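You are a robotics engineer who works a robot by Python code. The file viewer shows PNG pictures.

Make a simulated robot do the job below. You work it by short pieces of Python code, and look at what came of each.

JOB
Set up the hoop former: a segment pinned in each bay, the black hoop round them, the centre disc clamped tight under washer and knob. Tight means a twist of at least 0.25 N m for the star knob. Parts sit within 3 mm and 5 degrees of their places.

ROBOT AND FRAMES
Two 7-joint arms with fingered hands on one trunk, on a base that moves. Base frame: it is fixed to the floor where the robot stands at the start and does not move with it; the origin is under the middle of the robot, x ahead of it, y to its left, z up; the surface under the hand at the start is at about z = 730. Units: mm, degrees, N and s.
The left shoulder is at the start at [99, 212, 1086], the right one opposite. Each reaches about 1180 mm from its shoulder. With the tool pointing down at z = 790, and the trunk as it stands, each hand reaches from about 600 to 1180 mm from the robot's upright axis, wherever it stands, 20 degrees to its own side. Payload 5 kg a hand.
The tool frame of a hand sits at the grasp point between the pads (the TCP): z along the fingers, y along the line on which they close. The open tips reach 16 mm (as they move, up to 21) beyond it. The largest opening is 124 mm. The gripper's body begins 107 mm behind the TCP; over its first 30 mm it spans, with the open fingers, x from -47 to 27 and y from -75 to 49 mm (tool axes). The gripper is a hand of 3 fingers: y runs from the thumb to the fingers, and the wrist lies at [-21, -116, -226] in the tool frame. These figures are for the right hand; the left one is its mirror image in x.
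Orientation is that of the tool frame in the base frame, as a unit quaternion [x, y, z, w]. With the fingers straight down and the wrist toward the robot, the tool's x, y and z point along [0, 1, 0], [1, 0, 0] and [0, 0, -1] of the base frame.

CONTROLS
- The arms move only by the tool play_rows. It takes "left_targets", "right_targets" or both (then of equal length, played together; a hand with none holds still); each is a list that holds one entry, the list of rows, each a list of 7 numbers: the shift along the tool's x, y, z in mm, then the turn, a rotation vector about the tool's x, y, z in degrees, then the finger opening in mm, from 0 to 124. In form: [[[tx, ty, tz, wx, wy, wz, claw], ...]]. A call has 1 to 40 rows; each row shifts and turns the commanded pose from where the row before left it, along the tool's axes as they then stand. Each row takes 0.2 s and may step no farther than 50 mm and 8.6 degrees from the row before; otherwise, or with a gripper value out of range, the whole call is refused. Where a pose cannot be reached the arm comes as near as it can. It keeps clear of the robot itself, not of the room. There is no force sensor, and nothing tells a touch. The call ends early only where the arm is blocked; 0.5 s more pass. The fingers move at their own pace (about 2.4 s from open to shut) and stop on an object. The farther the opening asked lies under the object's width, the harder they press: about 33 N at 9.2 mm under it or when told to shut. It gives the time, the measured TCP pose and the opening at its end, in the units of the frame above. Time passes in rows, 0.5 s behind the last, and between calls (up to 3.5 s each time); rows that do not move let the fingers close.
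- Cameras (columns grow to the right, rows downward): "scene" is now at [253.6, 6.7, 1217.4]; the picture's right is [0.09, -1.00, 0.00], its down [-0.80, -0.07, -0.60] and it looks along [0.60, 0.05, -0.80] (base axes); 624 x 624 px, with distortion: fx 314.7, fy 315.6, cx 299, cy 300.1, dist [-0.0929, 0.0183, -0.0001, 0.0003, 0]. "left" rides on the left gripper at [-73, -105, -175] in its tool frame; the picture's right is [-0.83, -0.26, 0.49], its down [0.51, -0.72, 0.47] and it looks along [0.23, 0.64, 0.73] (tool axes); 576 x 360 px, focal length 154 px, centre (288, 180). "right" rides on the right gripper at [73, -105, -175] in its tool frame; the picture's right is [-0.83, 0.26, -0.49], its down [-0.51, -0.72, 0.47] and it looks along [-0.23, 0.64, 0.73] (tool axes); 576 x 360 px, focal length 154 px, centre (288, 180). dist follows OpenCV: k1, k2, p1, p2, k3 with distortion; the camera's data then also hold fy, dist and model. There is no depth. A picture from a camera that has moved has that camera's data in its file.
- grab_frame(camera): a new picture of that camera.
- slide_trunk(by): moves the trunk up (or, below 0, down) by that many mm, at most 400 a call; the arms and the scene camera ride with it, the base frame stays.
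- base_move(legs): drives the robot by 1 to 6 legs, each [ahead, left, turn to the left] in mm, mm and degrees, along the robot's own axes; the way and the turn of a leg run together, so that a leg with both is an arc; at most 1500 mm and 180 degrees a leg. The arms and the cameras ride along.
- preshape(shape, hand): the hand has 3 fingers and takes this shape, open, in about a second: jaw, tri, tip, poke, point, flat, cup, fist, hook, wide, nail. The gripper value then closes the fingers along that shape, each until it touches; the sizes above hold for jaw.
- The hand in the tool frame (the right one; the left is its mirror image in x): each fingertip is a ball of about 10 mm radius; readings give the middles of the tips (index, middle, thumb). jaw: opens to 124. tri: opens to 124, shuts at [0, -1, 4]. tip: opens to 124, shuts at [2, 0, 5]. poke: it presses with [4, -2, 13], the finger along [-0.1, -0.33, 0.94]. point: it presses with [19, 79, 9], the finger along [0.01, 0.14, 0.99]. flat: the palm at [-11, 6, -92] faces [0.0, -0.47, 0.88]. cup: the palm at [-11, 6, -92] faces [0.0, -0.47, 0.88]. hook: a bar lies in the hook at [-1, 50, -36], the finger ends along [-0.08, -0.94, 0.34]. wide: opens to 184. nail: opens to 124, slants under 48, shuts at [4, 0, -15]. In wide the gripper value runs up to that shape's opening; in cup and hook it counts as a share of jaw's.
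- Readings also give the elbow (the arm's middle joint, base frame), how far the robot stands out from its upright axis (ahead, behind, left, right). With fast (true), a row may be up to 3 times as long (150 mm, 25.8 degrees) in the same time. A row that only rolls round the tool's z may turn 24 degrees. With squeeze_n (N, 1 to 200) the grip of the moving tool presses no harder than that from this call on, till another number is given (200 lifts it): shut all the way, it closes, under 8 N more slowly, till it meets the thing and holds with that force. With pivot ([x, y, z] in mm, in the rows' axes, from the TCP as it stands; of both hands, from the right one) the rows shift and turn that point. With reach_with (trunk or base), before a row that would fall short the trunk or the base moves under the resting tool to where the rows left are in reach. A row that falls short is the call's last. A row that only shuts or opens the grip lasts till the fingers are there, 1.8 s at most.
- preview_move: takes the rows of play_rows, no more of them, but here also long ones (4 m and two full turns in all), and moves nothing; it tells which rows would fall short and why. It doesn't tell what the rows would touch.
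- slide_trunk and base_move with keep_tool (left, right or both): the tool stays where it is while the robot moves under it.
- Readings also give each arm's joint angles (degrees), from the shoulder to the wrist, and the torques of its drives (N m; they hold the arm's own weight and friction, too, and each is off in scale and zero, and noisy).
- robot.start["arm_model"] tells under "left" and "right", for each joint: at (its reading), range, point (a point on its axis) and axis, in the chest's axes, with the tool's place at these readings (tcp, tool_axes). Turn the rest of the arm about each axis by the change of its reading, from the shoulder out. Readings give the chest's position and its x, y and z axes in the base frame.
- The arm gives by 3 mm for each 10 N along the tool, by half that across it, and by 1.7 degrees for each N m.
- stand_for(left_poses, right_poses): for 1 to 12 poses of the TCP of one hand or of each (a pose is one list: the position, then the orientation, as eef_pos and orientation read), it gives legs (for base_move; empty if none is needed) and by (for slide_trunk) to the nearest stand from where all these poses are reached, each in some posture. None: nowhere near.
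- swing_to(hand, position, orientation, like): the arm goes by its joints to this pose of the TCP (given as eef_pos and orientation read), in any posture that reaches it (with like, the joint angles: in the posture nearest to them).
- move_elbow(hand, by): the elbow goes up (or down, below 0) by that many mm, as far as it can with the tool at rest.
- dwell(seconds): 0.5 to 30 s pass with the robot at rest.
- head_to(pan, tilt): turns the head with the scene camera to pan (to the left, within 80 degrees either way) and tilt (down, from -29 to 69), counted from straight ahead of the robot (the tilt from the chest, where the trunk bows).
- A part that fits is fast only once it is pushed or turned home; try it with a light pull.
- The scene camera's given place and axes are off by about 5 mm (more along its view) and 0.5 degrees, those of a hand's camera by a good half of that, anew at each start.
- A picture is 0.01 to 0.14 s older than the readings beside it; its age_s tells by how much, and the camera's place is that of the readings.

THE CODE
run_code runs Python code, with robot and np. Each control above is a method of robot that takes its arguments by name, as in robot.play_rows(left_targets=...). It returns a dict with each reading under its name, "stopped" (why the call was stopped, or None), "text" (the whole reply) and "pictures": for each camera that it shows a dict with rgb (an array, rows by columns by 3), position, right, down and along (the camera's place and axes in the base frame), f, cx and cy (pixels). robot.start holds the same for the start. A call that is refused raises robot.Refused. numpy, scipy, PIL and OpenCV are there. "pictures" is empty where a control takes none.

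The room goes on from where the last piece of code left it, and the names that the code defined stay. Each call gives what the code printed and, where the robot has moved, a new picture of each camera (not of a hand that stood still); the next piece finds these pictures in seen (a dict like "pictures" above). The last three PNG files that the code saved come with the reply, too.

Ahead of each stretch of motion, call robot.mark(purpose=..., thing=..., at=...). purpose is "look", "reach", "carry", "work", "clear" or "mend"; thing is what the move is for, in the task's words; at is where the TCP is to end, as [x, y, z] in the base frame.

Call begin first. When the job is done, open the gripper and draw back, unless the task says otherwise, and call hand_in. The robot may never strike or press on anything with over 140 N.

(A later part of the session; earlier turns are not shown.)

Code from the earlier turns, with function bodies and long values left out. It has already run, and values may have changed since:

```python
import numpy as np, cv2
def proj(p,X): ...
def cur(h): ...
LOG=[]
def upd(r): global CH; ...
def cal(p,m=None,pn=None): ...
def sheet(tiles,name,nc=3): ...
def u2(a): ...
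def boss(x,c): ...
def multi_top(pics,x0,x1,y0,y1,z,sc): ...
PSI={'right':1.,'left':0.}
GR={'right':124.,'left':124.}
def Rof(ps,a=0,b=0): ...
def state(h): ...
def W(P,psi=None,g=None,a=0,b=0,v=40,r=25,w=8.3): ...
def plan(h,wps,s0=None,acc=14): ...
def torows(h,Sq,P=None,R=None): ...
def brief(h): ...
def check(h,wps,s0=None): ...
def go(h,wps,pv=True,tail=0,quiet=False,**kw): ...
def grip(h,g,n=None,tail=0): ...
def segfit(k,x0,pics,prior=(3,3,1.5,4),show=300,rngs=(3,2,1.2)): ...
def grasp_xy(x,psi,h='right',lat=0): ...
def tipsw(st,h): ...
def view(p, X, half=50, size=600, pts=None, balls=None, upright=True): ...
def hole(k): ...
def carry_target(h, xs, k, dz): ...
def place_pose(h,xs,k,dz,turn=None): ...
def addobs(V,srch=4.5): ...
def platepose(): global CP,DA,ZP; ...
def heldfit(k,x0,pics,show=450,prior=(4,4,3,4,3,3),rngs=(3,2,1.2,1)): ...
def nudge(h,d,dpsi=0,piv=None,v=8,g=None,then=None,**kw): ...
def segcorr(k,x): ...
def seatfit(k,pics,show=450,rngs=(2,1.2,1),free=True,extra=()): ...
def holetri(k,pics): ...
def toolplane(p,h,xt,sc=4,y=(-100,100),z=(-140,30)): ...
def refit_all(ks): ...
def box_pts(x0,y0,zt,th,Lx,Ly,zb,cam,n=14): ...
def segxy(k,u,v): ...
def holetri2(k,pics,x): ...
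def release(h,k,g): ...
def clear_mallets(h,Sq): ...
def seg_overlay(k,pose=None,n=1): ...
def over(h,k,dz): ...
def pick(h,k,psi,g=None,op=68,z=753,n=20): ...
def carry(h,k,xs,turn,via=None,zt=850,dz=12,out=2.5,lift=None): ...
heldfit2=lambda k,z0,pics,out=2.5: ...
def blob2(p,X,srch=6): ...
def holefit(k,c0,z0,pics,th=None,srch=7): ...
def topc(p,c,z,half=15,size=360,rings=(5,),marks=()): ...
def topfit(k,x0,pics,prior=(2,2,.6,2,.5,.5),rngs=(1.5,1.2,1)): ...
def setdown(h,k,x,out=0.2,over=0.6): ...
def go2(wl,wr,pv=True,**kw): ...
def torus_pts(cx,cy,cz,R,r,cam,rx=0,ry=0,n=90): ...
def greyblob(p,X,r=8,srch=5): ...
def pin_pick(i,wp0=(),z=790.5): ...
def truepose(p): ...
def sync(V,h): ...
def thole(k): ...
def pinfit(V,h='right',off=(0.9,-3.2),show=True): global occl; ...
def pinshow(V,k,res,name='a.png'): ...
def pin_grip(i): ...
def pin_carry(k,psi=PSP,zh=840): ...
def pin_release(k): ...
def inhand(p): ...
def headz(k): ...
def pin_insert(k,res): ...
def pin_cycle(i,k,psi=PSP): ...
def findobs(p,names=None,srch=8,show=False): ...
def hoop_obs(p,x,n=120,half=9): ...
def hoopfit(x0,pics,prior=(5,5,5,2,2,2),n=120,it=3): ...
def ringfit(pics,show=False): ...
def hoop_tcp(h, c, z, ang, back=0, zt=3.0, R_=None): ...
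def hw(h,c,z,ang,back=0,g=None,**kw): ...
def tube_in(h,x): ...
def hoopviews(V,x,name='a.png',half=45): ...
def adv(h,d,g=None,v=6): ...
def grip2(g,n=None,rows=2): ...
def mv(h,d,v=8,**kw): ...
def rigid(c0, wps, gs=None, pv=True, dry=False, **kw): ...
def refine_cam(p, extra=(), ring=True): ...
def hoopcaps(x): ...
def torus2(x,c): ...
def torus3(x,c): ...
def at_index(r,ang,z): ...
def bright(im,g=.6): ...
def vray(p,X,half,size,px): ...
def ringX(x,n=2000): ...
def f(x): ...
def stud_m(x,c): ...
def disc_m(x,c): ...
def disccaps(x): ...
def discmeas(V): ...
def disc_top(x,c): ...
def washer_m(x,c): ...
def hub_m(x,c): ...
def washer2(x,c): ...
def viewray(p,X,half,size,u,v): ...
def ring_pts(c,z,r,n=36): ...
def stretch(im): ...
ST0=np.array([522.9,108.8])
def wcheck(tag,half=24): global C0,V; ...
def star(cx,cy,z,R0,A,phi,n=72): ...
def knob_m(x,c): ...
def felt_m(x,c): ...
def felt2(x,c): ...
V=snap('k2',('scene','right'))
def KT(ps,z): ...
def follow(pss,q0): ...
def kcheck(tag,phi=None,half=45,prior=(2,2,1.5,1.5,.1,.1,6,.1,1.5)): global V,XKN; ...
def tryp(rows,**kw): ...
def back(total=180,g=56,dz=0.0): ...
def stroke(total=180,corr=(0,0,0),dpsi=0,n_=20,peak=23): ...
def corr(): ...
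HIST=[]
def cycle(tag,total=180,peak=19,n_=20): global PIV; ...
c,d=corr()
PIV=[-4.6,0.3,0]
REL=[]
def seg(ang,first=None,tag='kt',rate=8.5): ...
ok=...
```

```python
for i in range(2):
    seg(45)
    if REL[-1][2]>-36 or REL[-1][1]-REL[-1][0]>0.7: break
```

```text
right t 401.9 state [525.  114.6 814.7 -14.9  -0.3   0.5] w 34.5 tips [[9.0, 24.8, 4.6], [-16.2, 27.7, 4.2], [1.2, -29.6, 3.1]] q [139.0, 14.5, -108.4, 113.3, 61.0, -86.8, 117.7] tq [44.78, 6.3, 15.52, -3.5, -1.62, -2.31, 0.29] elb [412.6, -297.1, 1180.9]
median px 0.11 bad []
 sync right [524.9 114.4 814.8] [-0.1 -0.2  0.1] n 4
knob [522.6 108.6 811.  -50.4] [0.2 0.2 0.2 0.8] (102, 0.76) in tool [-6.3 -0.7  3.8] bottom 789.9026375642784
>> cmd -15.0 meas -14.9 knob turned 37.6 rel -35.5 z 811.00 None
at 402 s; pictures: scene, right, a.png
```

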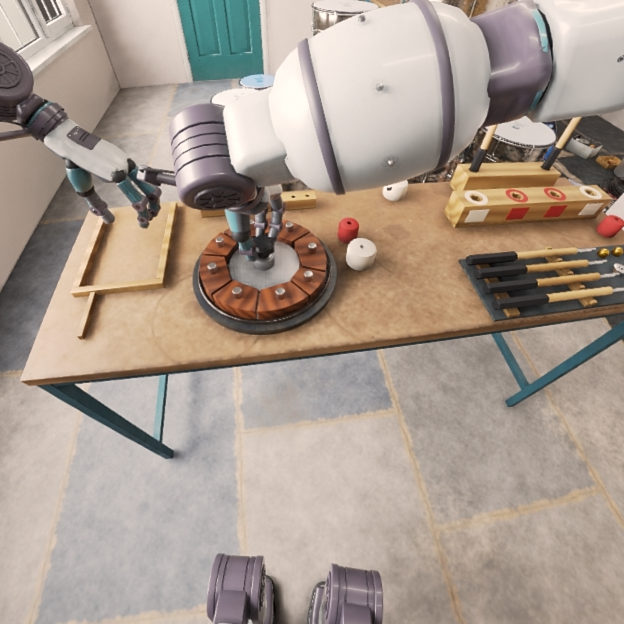

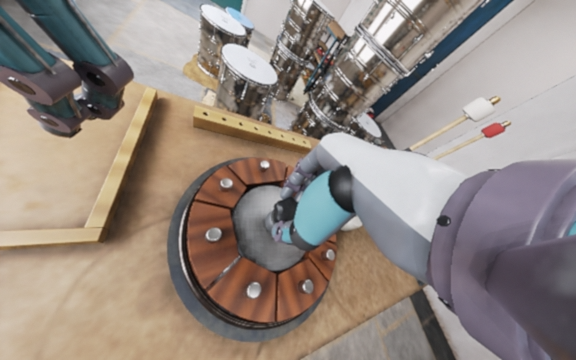

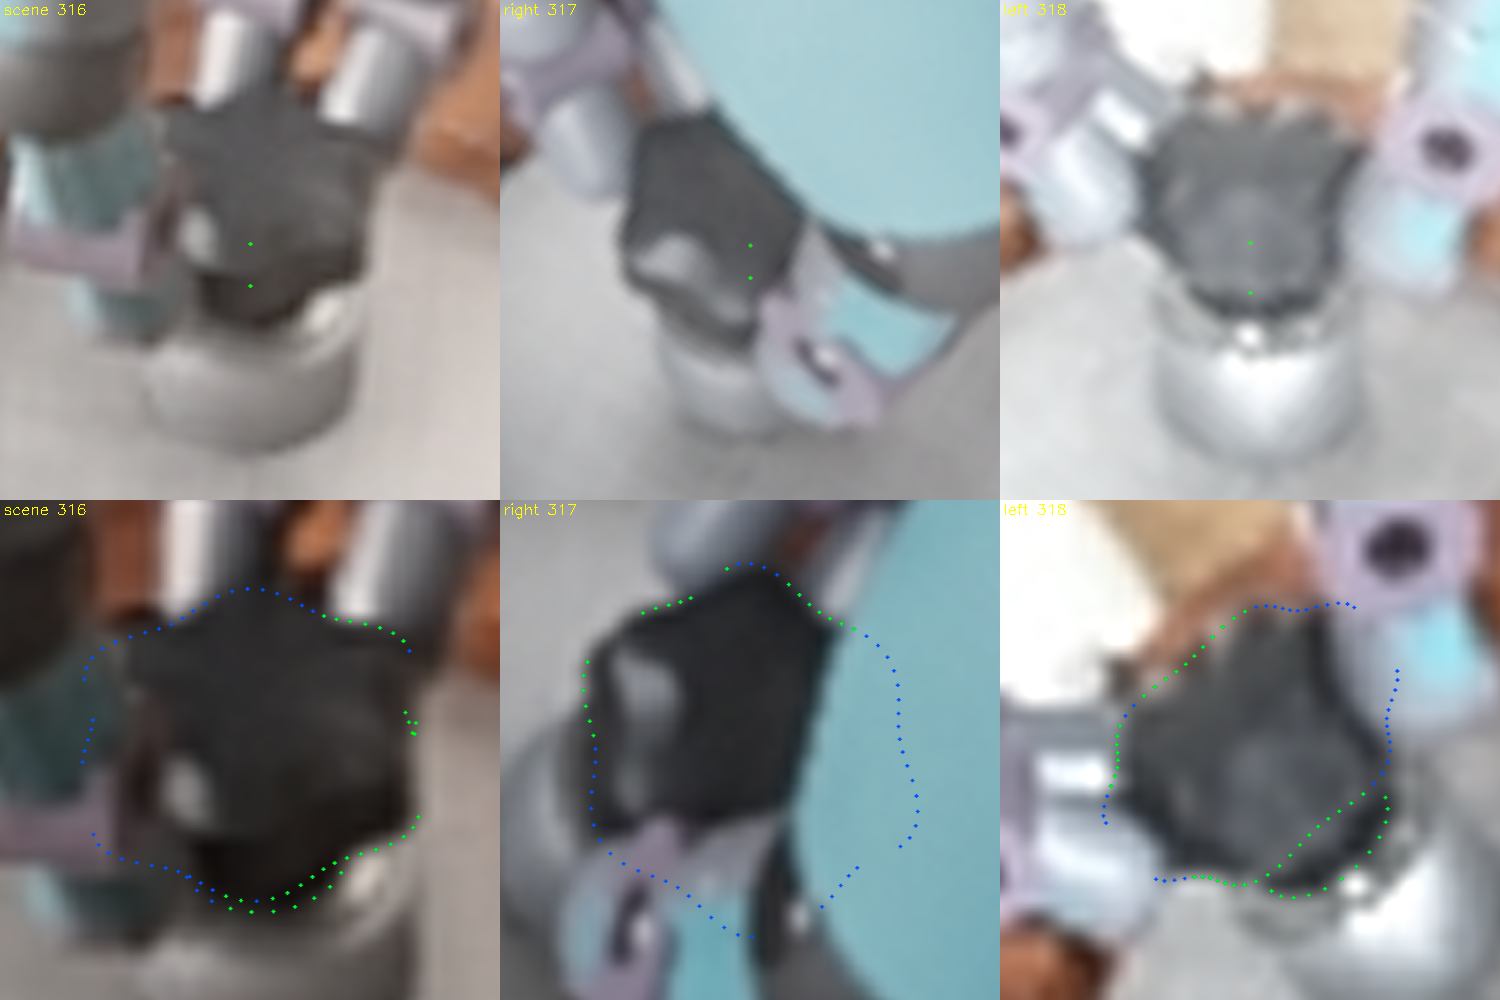

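```python
def kcrop(p,size=440,half=38):
    st=p['st'];q=cal(p);P,R=truepose(p)
    e=(np.arange(size)-size/2)*2*half/size;G=P+R@np.array([-4.8,-0.5,-1.5])-e[None,:,None]*R[:,0]-e[:,None,None]*R[:,1]
    m=proj(q,G).astype(np.float32);im=bright(cv2.remap(p['rgb'],m[...,0],m[...,1],cv2.INTER_CUBIC))
    for a in np.arange(6)*60+42.7:
        cv2.drawMarker(im,(int(size/2-np.sin(np.radians(-a))*24.3*size/2/half),int(size/2-np.cos(np.radians(-a))*24.3*size/2/half)),(0,255,0),0,7,1)
    cv2.putText(im,'%d %s'%(p['id'],p['tag']),(3,14),0,.5,(255,255,0),1);return im
ids=[p['id'] for p in LOG if p['cam']=='right' and p['id']>=266]
sheet([kcrop(LOG[i]) for i in [266,269,299,305,308,311,314,317]],'a.png',4)
```

```text
at 402 s; pictures: a.png
```

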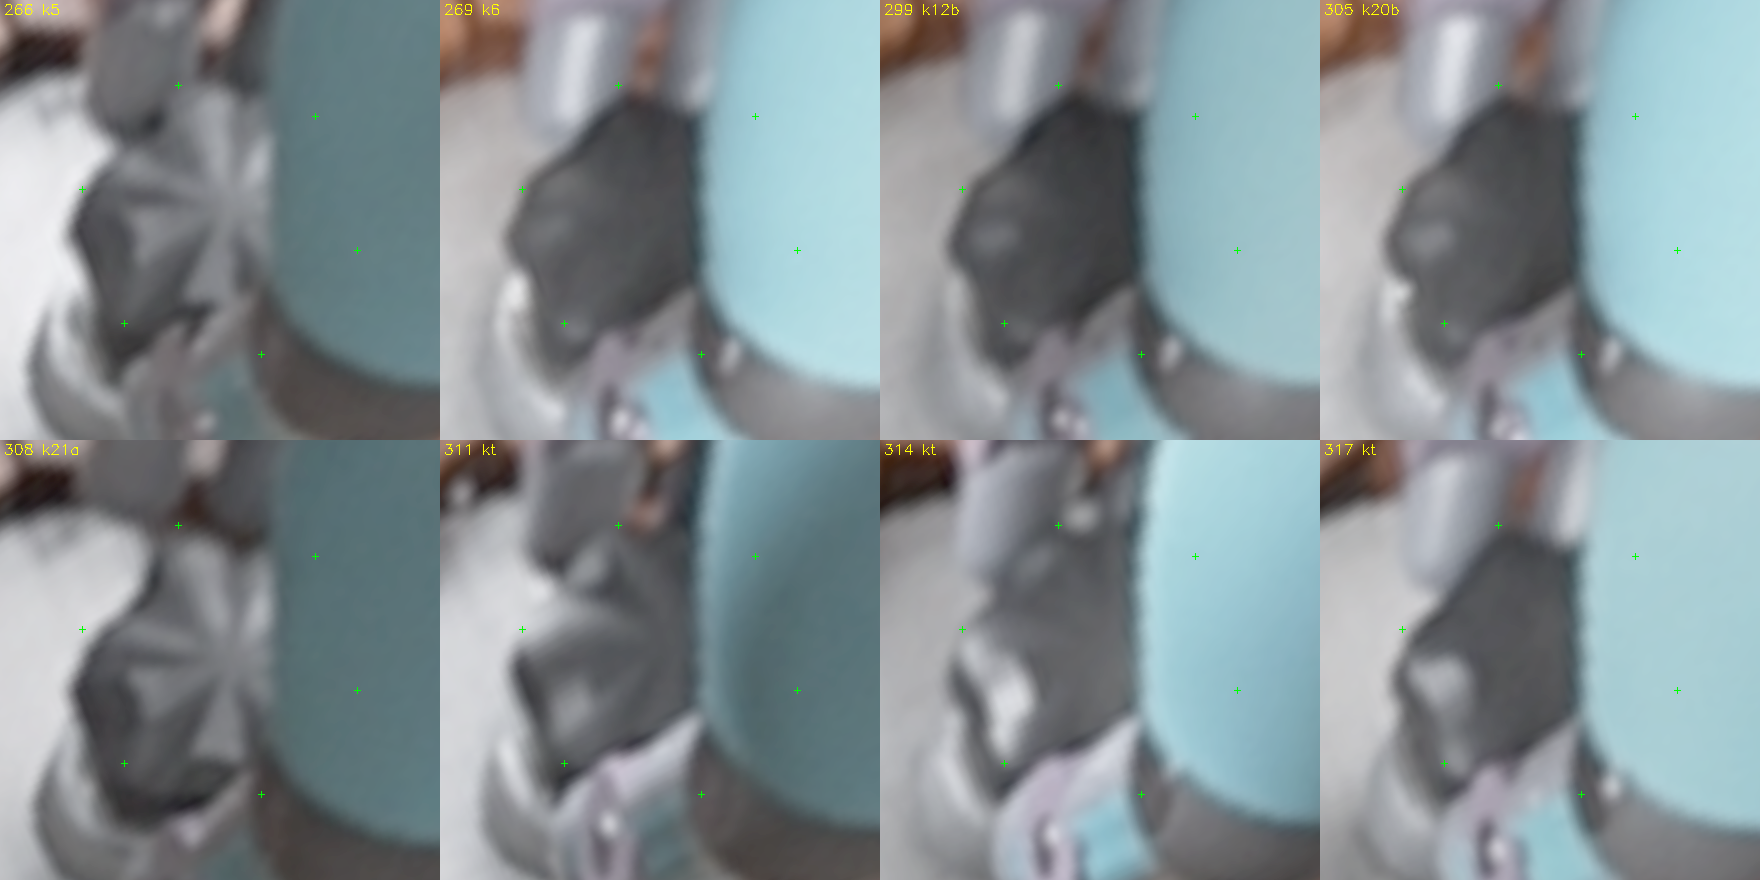

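```python
seg(22,rate=6)
sheet([kcrop(LOG[i]) for i in [305,314,317]]+[kcrop(V['right'])],'b.png',4)
```

```text
right t 403.1 state [526.5 113.9 815.1 -37.   -0.2   0.6] w 34.1 tips [[9.0, 24.8, 4.6], [-16.2, 27.7, 4.2], [0.2, -29.8, 3.7]] q [137.1, 9.8, -106.6, 107.2, 68.9, -98.3, 134.2] tq [45.24, 6.22, 17.27, -2.45, -1.36, -2.55, 0.4] elb [420.1, -260.3, 1167.1]
median px 0.11 bad []
 sync right [526.8 113.  815.8] [ 0.3 -0.9  0.7] n 4
knob [522.4 109.1 811.5 -74.4] [0.2 0.1 0.2 0.7] (115, 0.8) in tool [-5.8 -1.1  4.2] bottom 790.4329799980453
>> cmd -37.0 meas -37.0 knob turned 24.1 rel -37.4 z 811.53 None
at 403 s; pictures: scene, right, a.png, b.png
```

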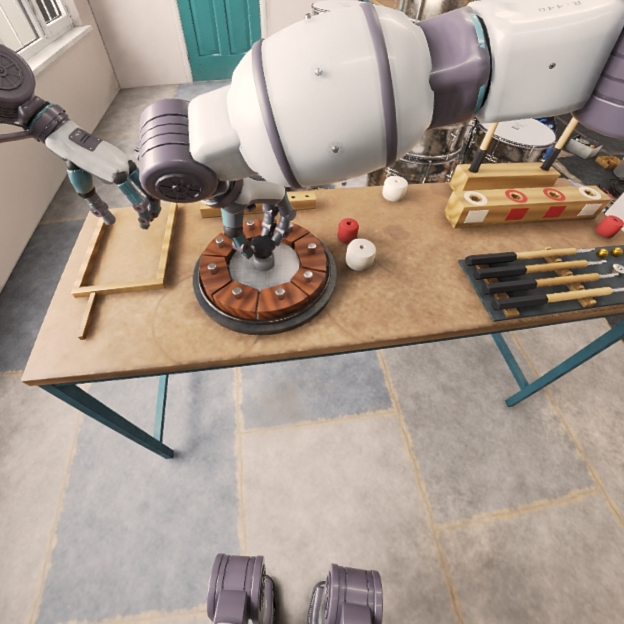

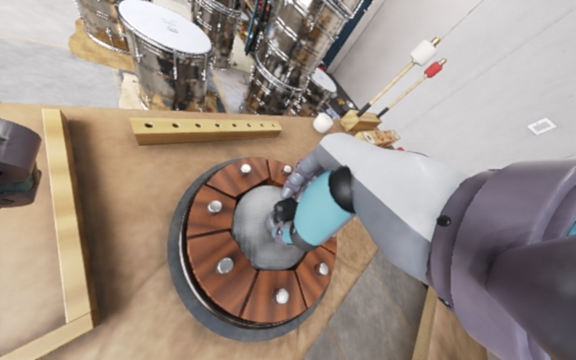

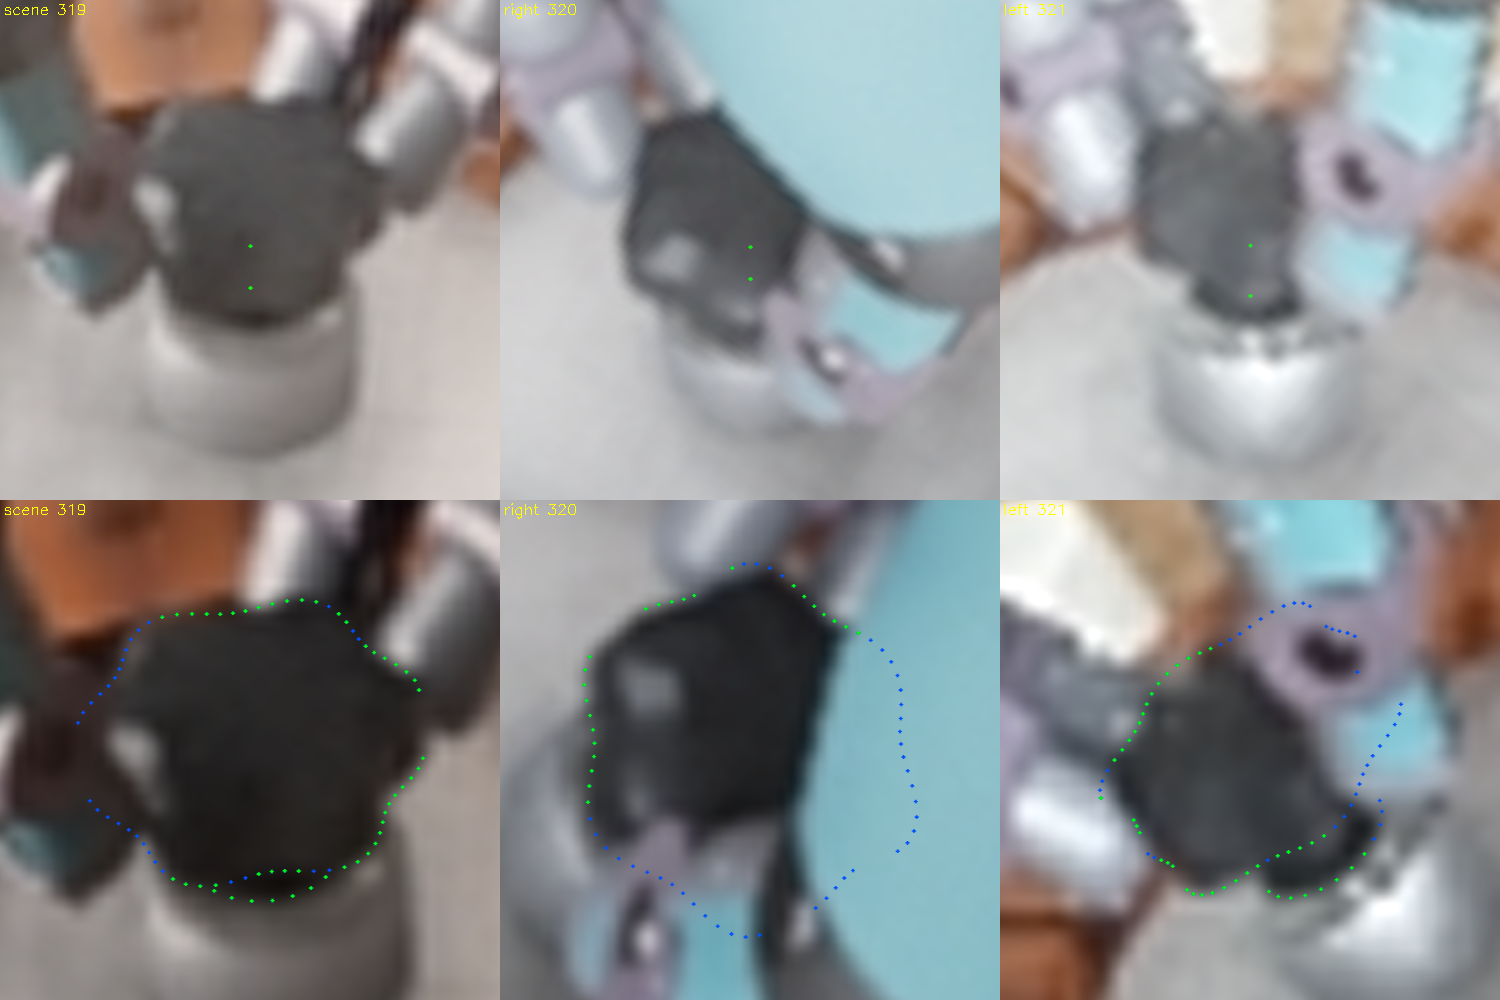

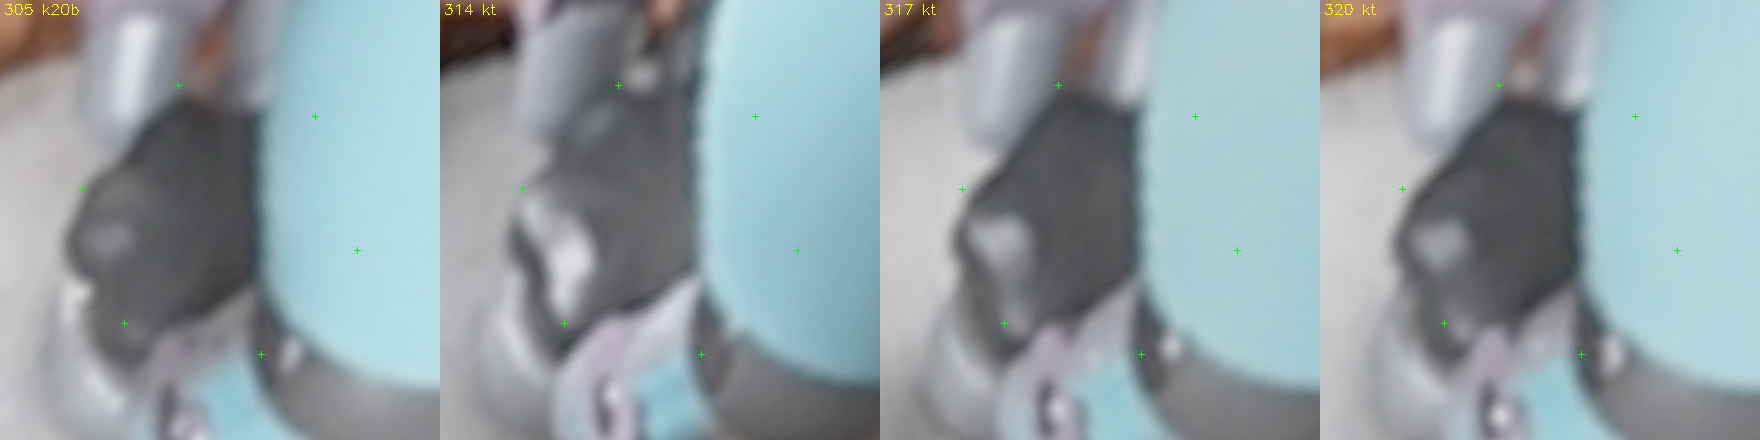

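```python
seg(23,rate=8)
sheet([kcrop(LOG[i]) for i in [305,317,320]]+[kcrop(V['right'])],'b.png',4)
```

```text
right t 404.4 state [529.  111.  814.8 -60.3   0.2   0.1] w 34.2 tips [[9.1, 24.3, 4.0], [-14.9, 27.9, 5.4], [0.2, -29.8, 3.7]] q [138.2, 5.1, -107.7, 99.2, 81.9, -104.5, 151.5] tq [49.81, 8.57, 20.05, -1.86, -1.7, -2.93, 0.54] elb [418.6, -220.9, 1173.3]
median px 0.11 bad []
 sync right [529.1 110.7 815.6] [ 0.1 -0.3  0.8] n 5
knob [523.1 109.2 811.4 -99.2] [0.1 0.1 0.2 0.7] (102, 0.81) in tool [-6.  -1.6  4.1] bottom 790.3487821159966
>> cmd -60.0 meas -60.3 knob turned 24.7 rel -38.9 z 811.45 None
at 404 s; pictures: scene, right, a.png, b.png
```

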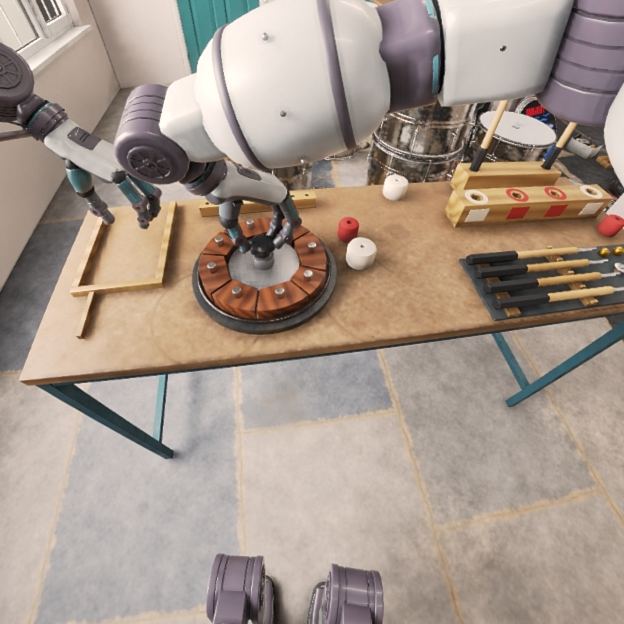

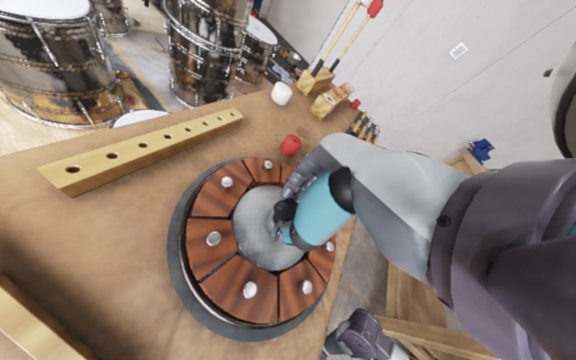

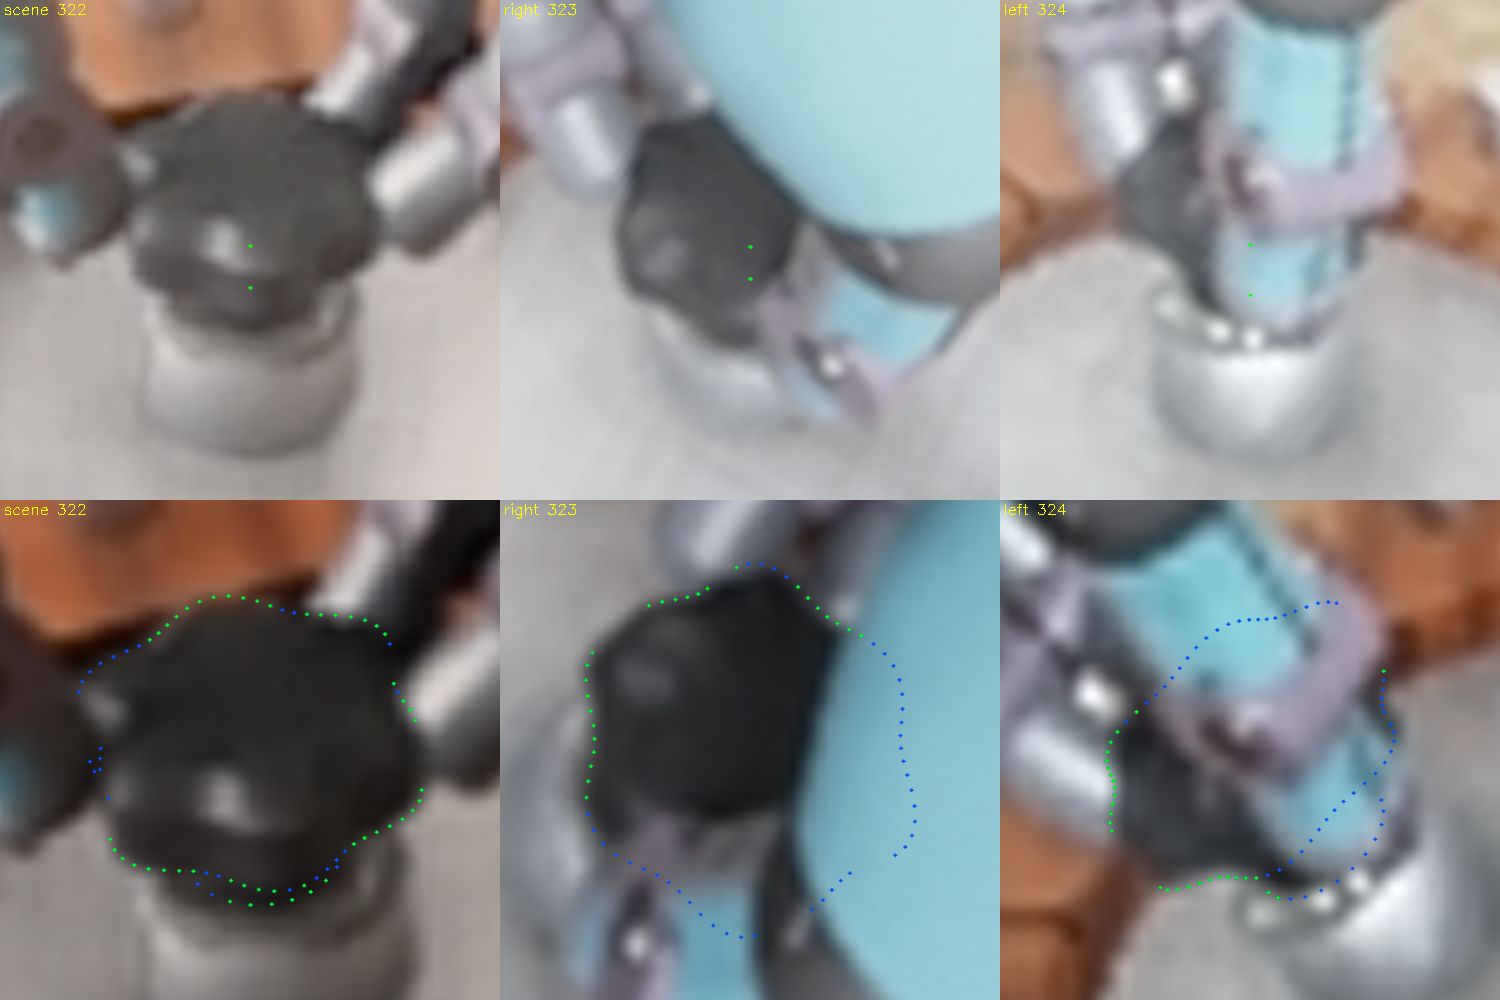

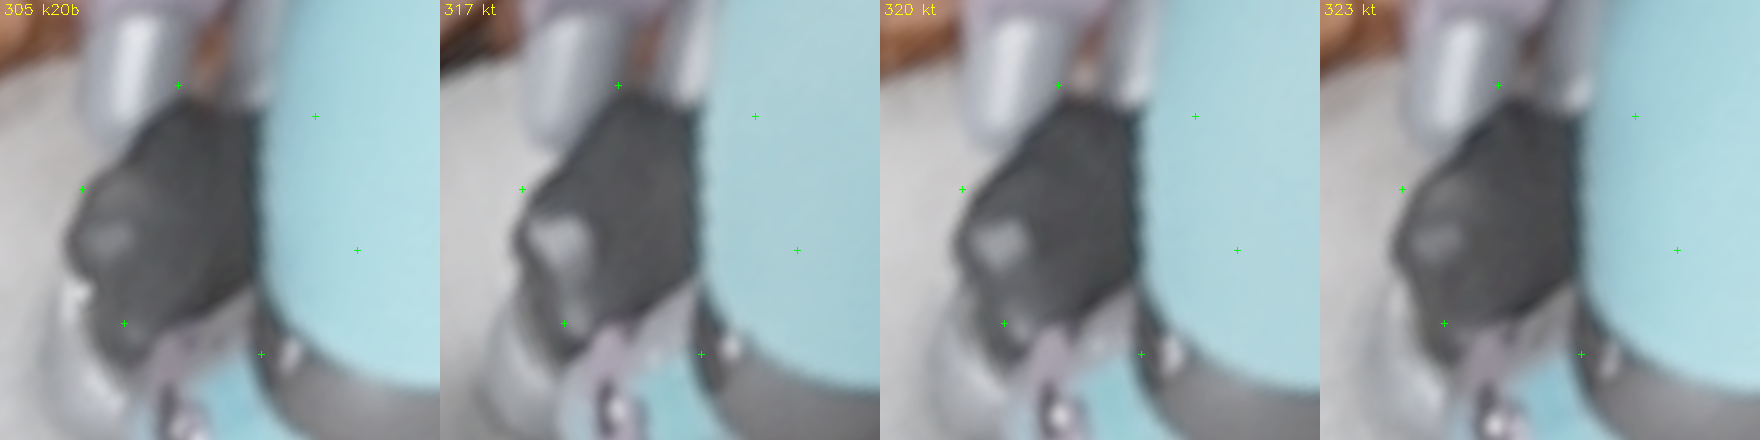

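```python
PIV=[-5.2,-0.6,0];back(180)
kcheck('k22a',phi=XKN[3]+180)
P,R=cur('right');k=R.T@(np.r_[ST0,XKN[2]]-P);c=tuple(float(v) for v in (k-[-5.2,-1.0,4.4])*[.8,.8,1]);print(k,c);assert max(abs(np.array(c)))<3
PIV=[-4.8,0,0];I0=V['right']['id']
seg(36,first=c)
sheet([kcrop(LOG[i]) for i in [I0,311,323]]+[kcrop(V['right'])],'b.png',4)
```

```text
None
right t 408.6 state [517.7 107.  815.4 120.2  -0.3  -0.1] w 55.6 tips [[9.5, 37.5, 5.5], [-16.2, 37.3, 5.1], [0.1, -39.0, 3.9]] q [127.1, 24.4, -96.8, 92.9, 123.1, -62.4, -61.8] tq [46.53, 1.54, 19.06, 0.37, 1.18, 0.06, 0.48] elb [397.8, -377.4, 1091.1]
median px 0.11 bad []
 sync right [517.1 107.8 816.6] [-0.6  0.8  1.2] n 2
knob [523.1 108.6 811.8  82.3] [0.1 0.1 0.1 0.7] (124, 0.68) in tool [-5.6 -2.4  4.8] bottom 790.7098532178067
[-5.5 -2.1  4.8] (-0.2706318101941669, -0.8569760273176581, 0.40820630615382925)
right t 411.1 state [518.2 109.6 814.8  84.3  -0.5  -0.1] w 35.3 tips [[9.4, 25.8, 4.7], [-15.7, 28.8, 5.6], [-0.2, -30.0, 3.2]] q [136.4, 28.5, -108.8, 105.5, 104.8, -37.7, -15.2] tq [46.22, 1.42, 19.81, -3.95, 0.44, 0.92, 0.51] elb [379.2, -412.5, 1157.6]
median px 0.11 bad []
 sync right [517.5 109.6 816. ] [-0.7  0.   1.2] n 3
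knob [522.9 109.6 812.6  52. ] [0.2 0.2 0.2 0.8] (69, 0.64) in tool [-5.4  0.5  3.4] bottom 791.501270448436
>> cmd 84.0 meas 84.3 knob turned 30.4 rel -32.3 z 812.60 None
at 411 s; pictures: scene, right, a.png, b.png
```

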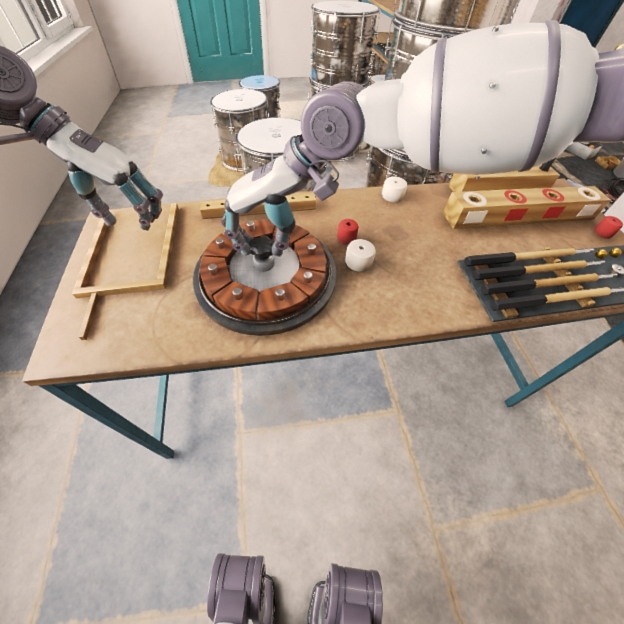

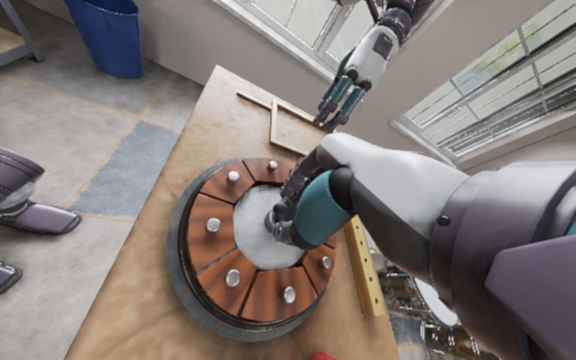

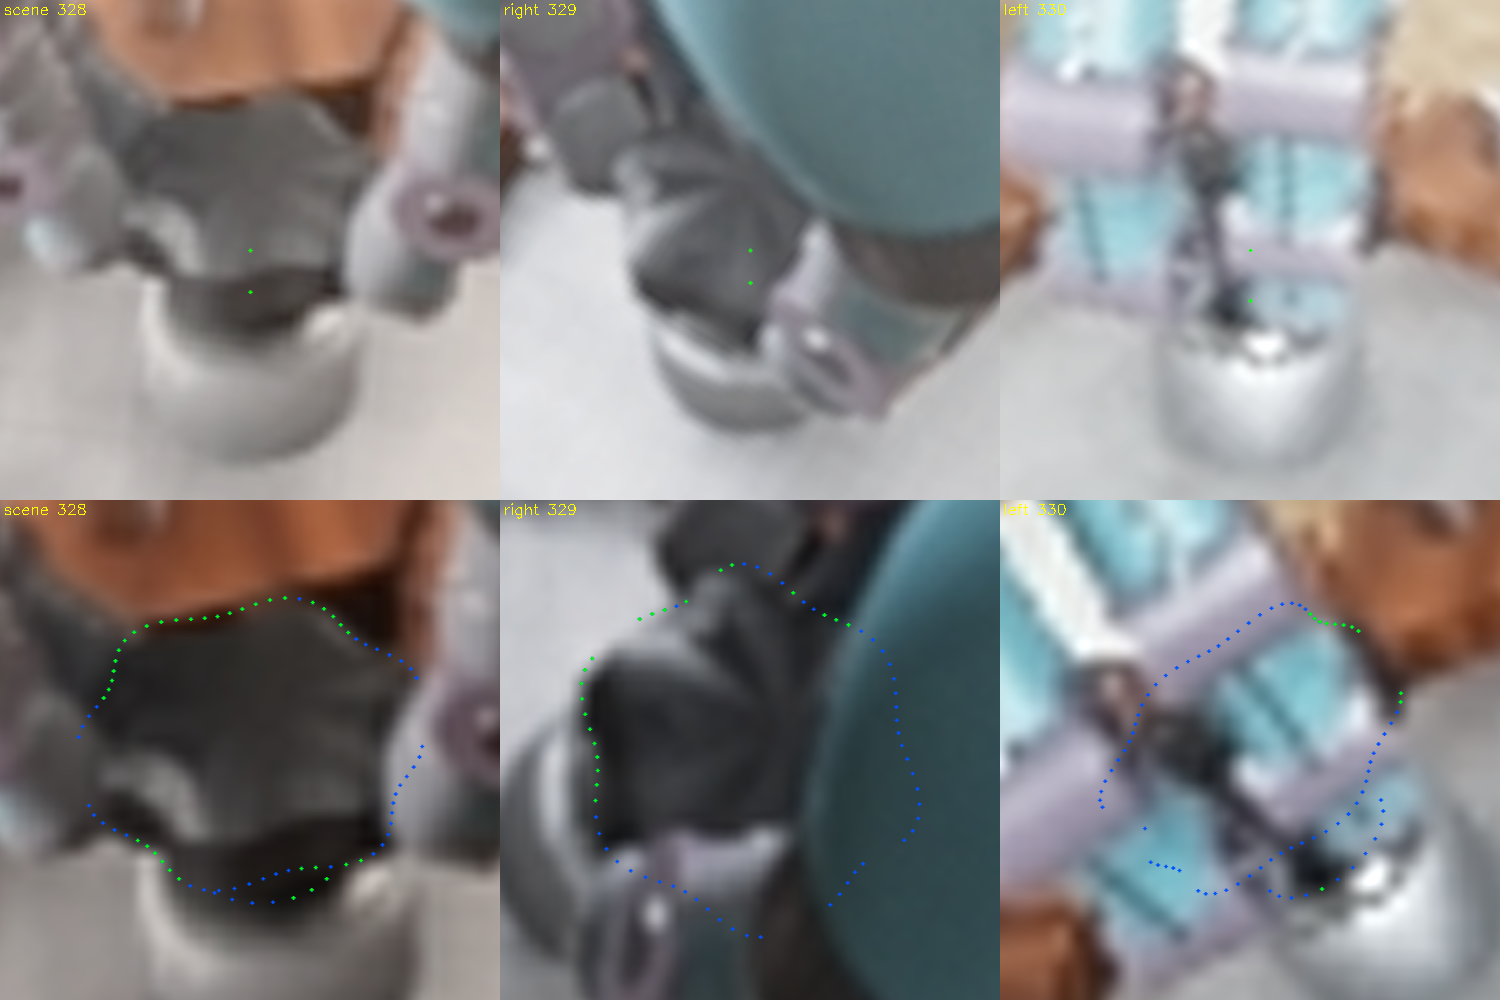

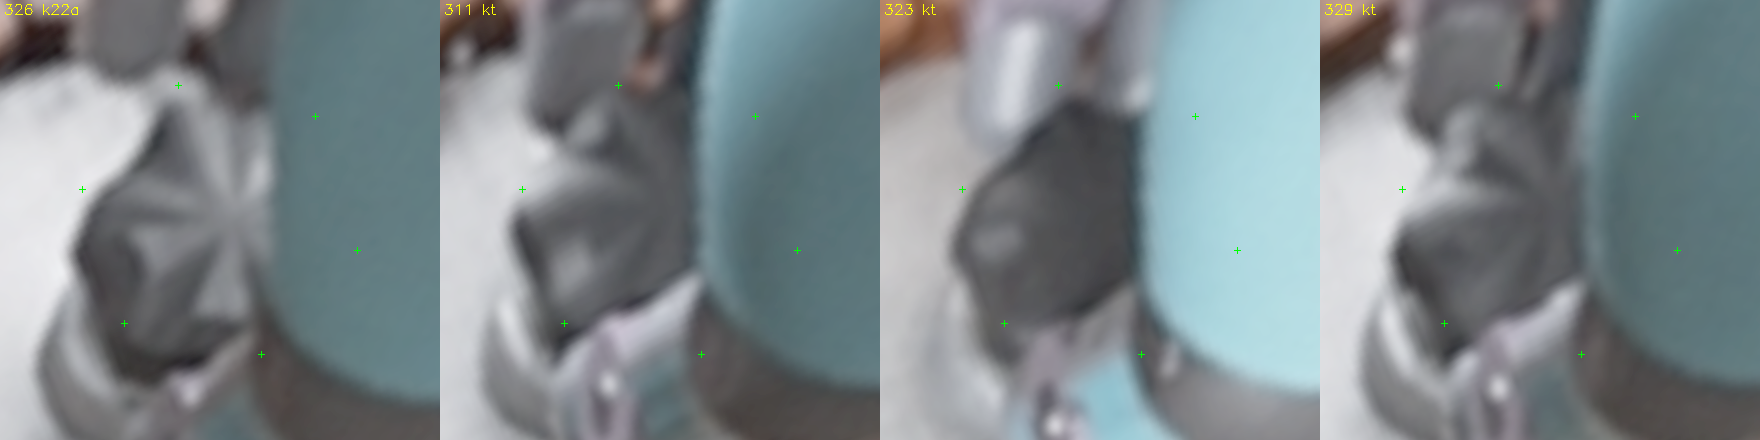

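```python
seg(16,rate=4)
sheet([kcrop(LOG[i]) for i in [311,314,329]]+[kcrop(V['right'])],'b.png',4)
```

```text
right t 412.3 state [518.  110.4 814.8  68.2  -0.1  -0.1] w 34.3 tips [[9.1, 25.3, 4.8], [-15.6, 28.3, 5.1], [0.1, -30.2, 3.6]] q [143.5, 26.8, -116.4, 110.3, 87.6, -31.7, 17.6] tq [42.82, 2.4, 17.39, -1.82, -0.01, 0.52, 0.74] elb [375.5, -398.1, 1201.8]
median px 0.11 bad []
 sync right [517.6 112.  815.7] [-0.4  1.6  0.9] n 2
knob [522.4 108.8 812.   35.9] [0.2 0.2 0.2 0.8] (70, 0.81) in tool [-5.7 -1.3  3.7] bottom 790.8627758364403
>> cmd 68.0 meas 68.2 knob turned 16.1 rel -32.3 z 811.96 None
at 412 s; pictures: scene, right, a.png, b.png
```

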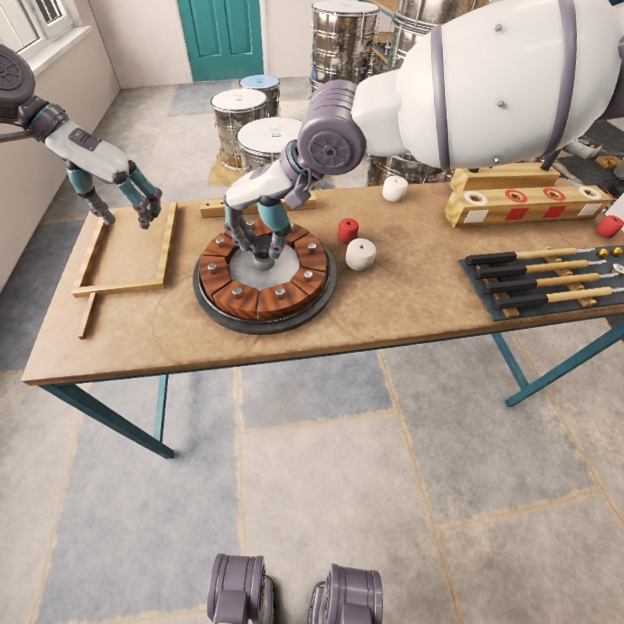

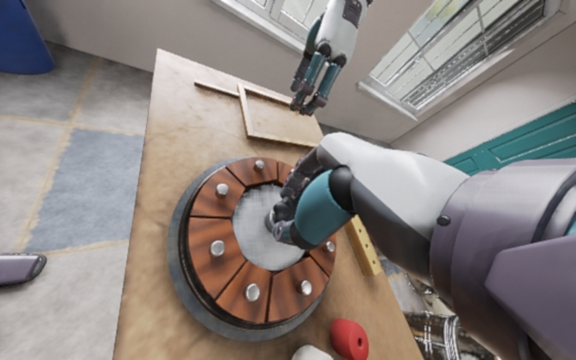

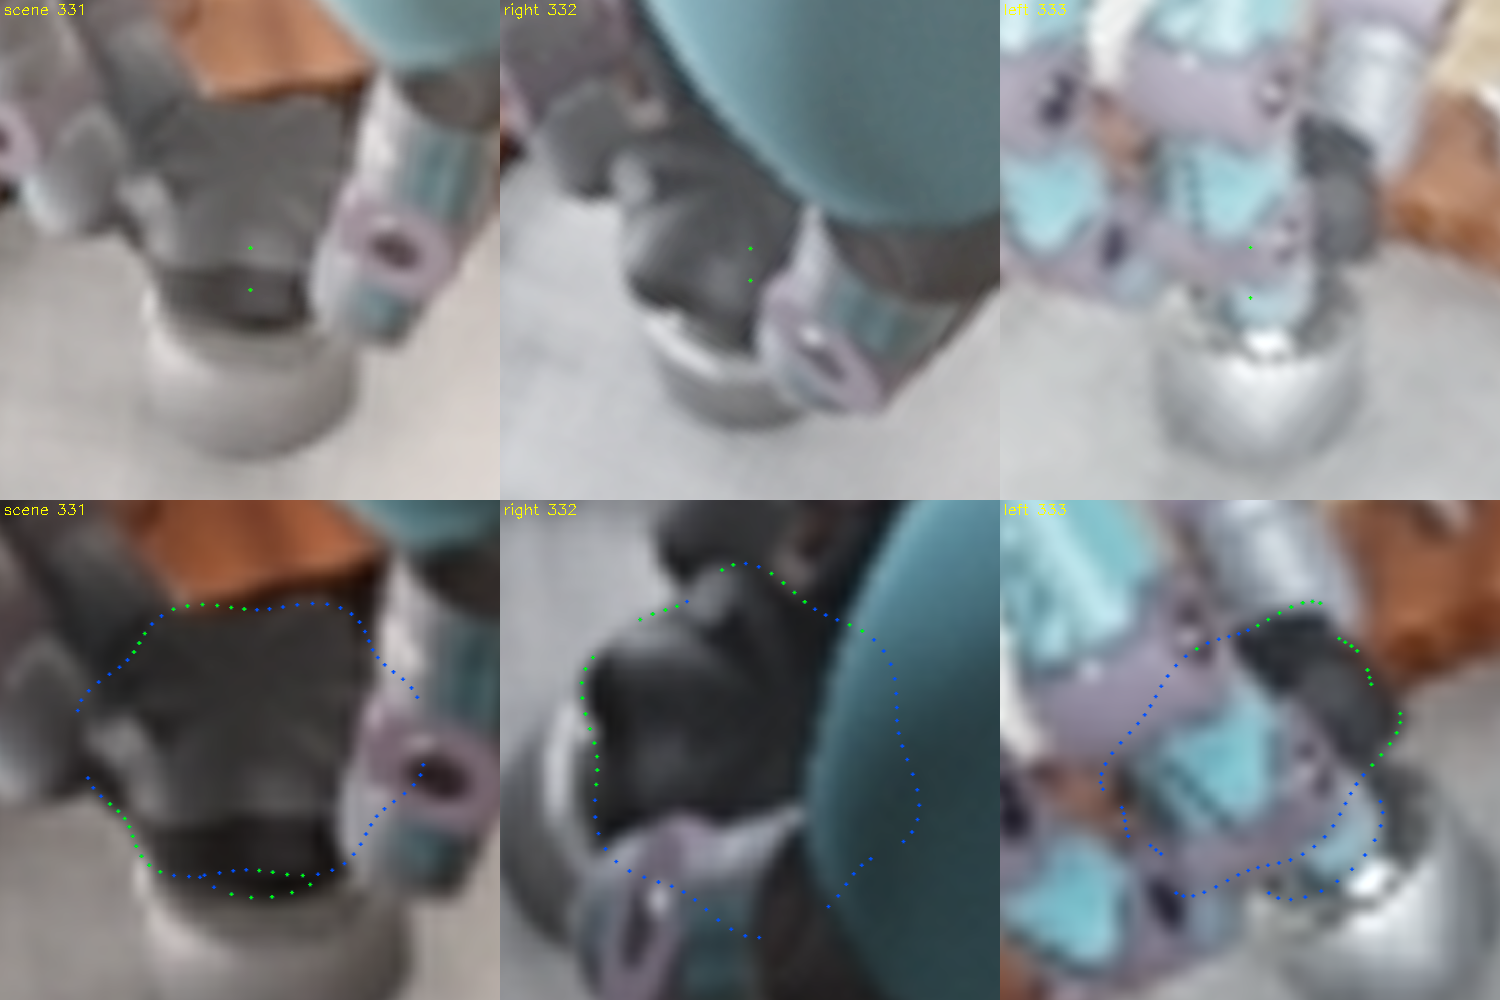

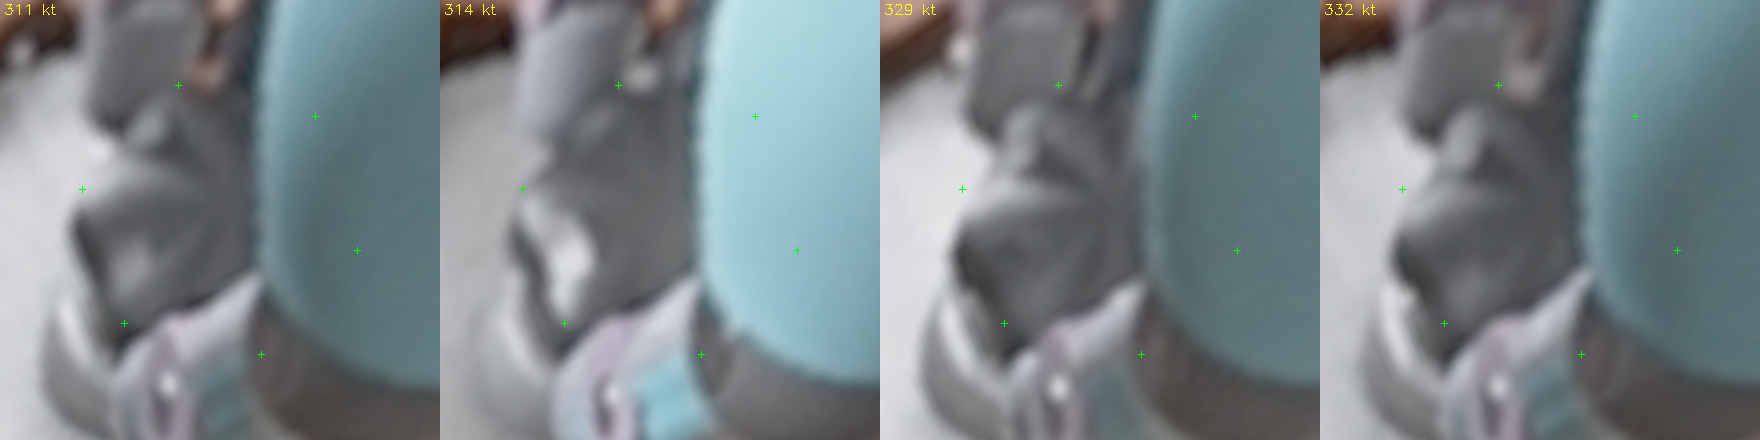

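```python
seg(25,rate=5)
sheet([kcrop(LOG[i]) for i in [314,329,332]]+[kcrop(V['right'])],'b.png',4)
```

```text
right t 413.8 state [519.8 115.2 814.8  43.4  -0.4   0. ] w 33.6 tips [[9.1, 25.3, 4.8], [-15.6, 28.3, 5.1], [-0.7, -29.8, 2.6]] q [144.2, 25.4, -115.6, 115.9, 61.6, -43.6, 63.1] tq [44.95, 3.89, 16.48, -5.81, -1.35, -0.85, 0.2] elb [379.0, -386.6, 1204.8]
median px 0.11 bad []
 sync right [518.9 114.1 815.3] [-0.9 -1.1  0.5] n 2
knob [522.7 109.2 810.8  14.3] [0.2 0.2 0.2 1.1] (74, 0.84) in tool [-6.2 -0.6  4.5] bottom 789.7258596414702
>> cmd 43.0 meas 43.4 knob turned 21.6 rel -29.2 z 810.83 None
at 414 s; pictures: scene, right, a.png, b.png
```

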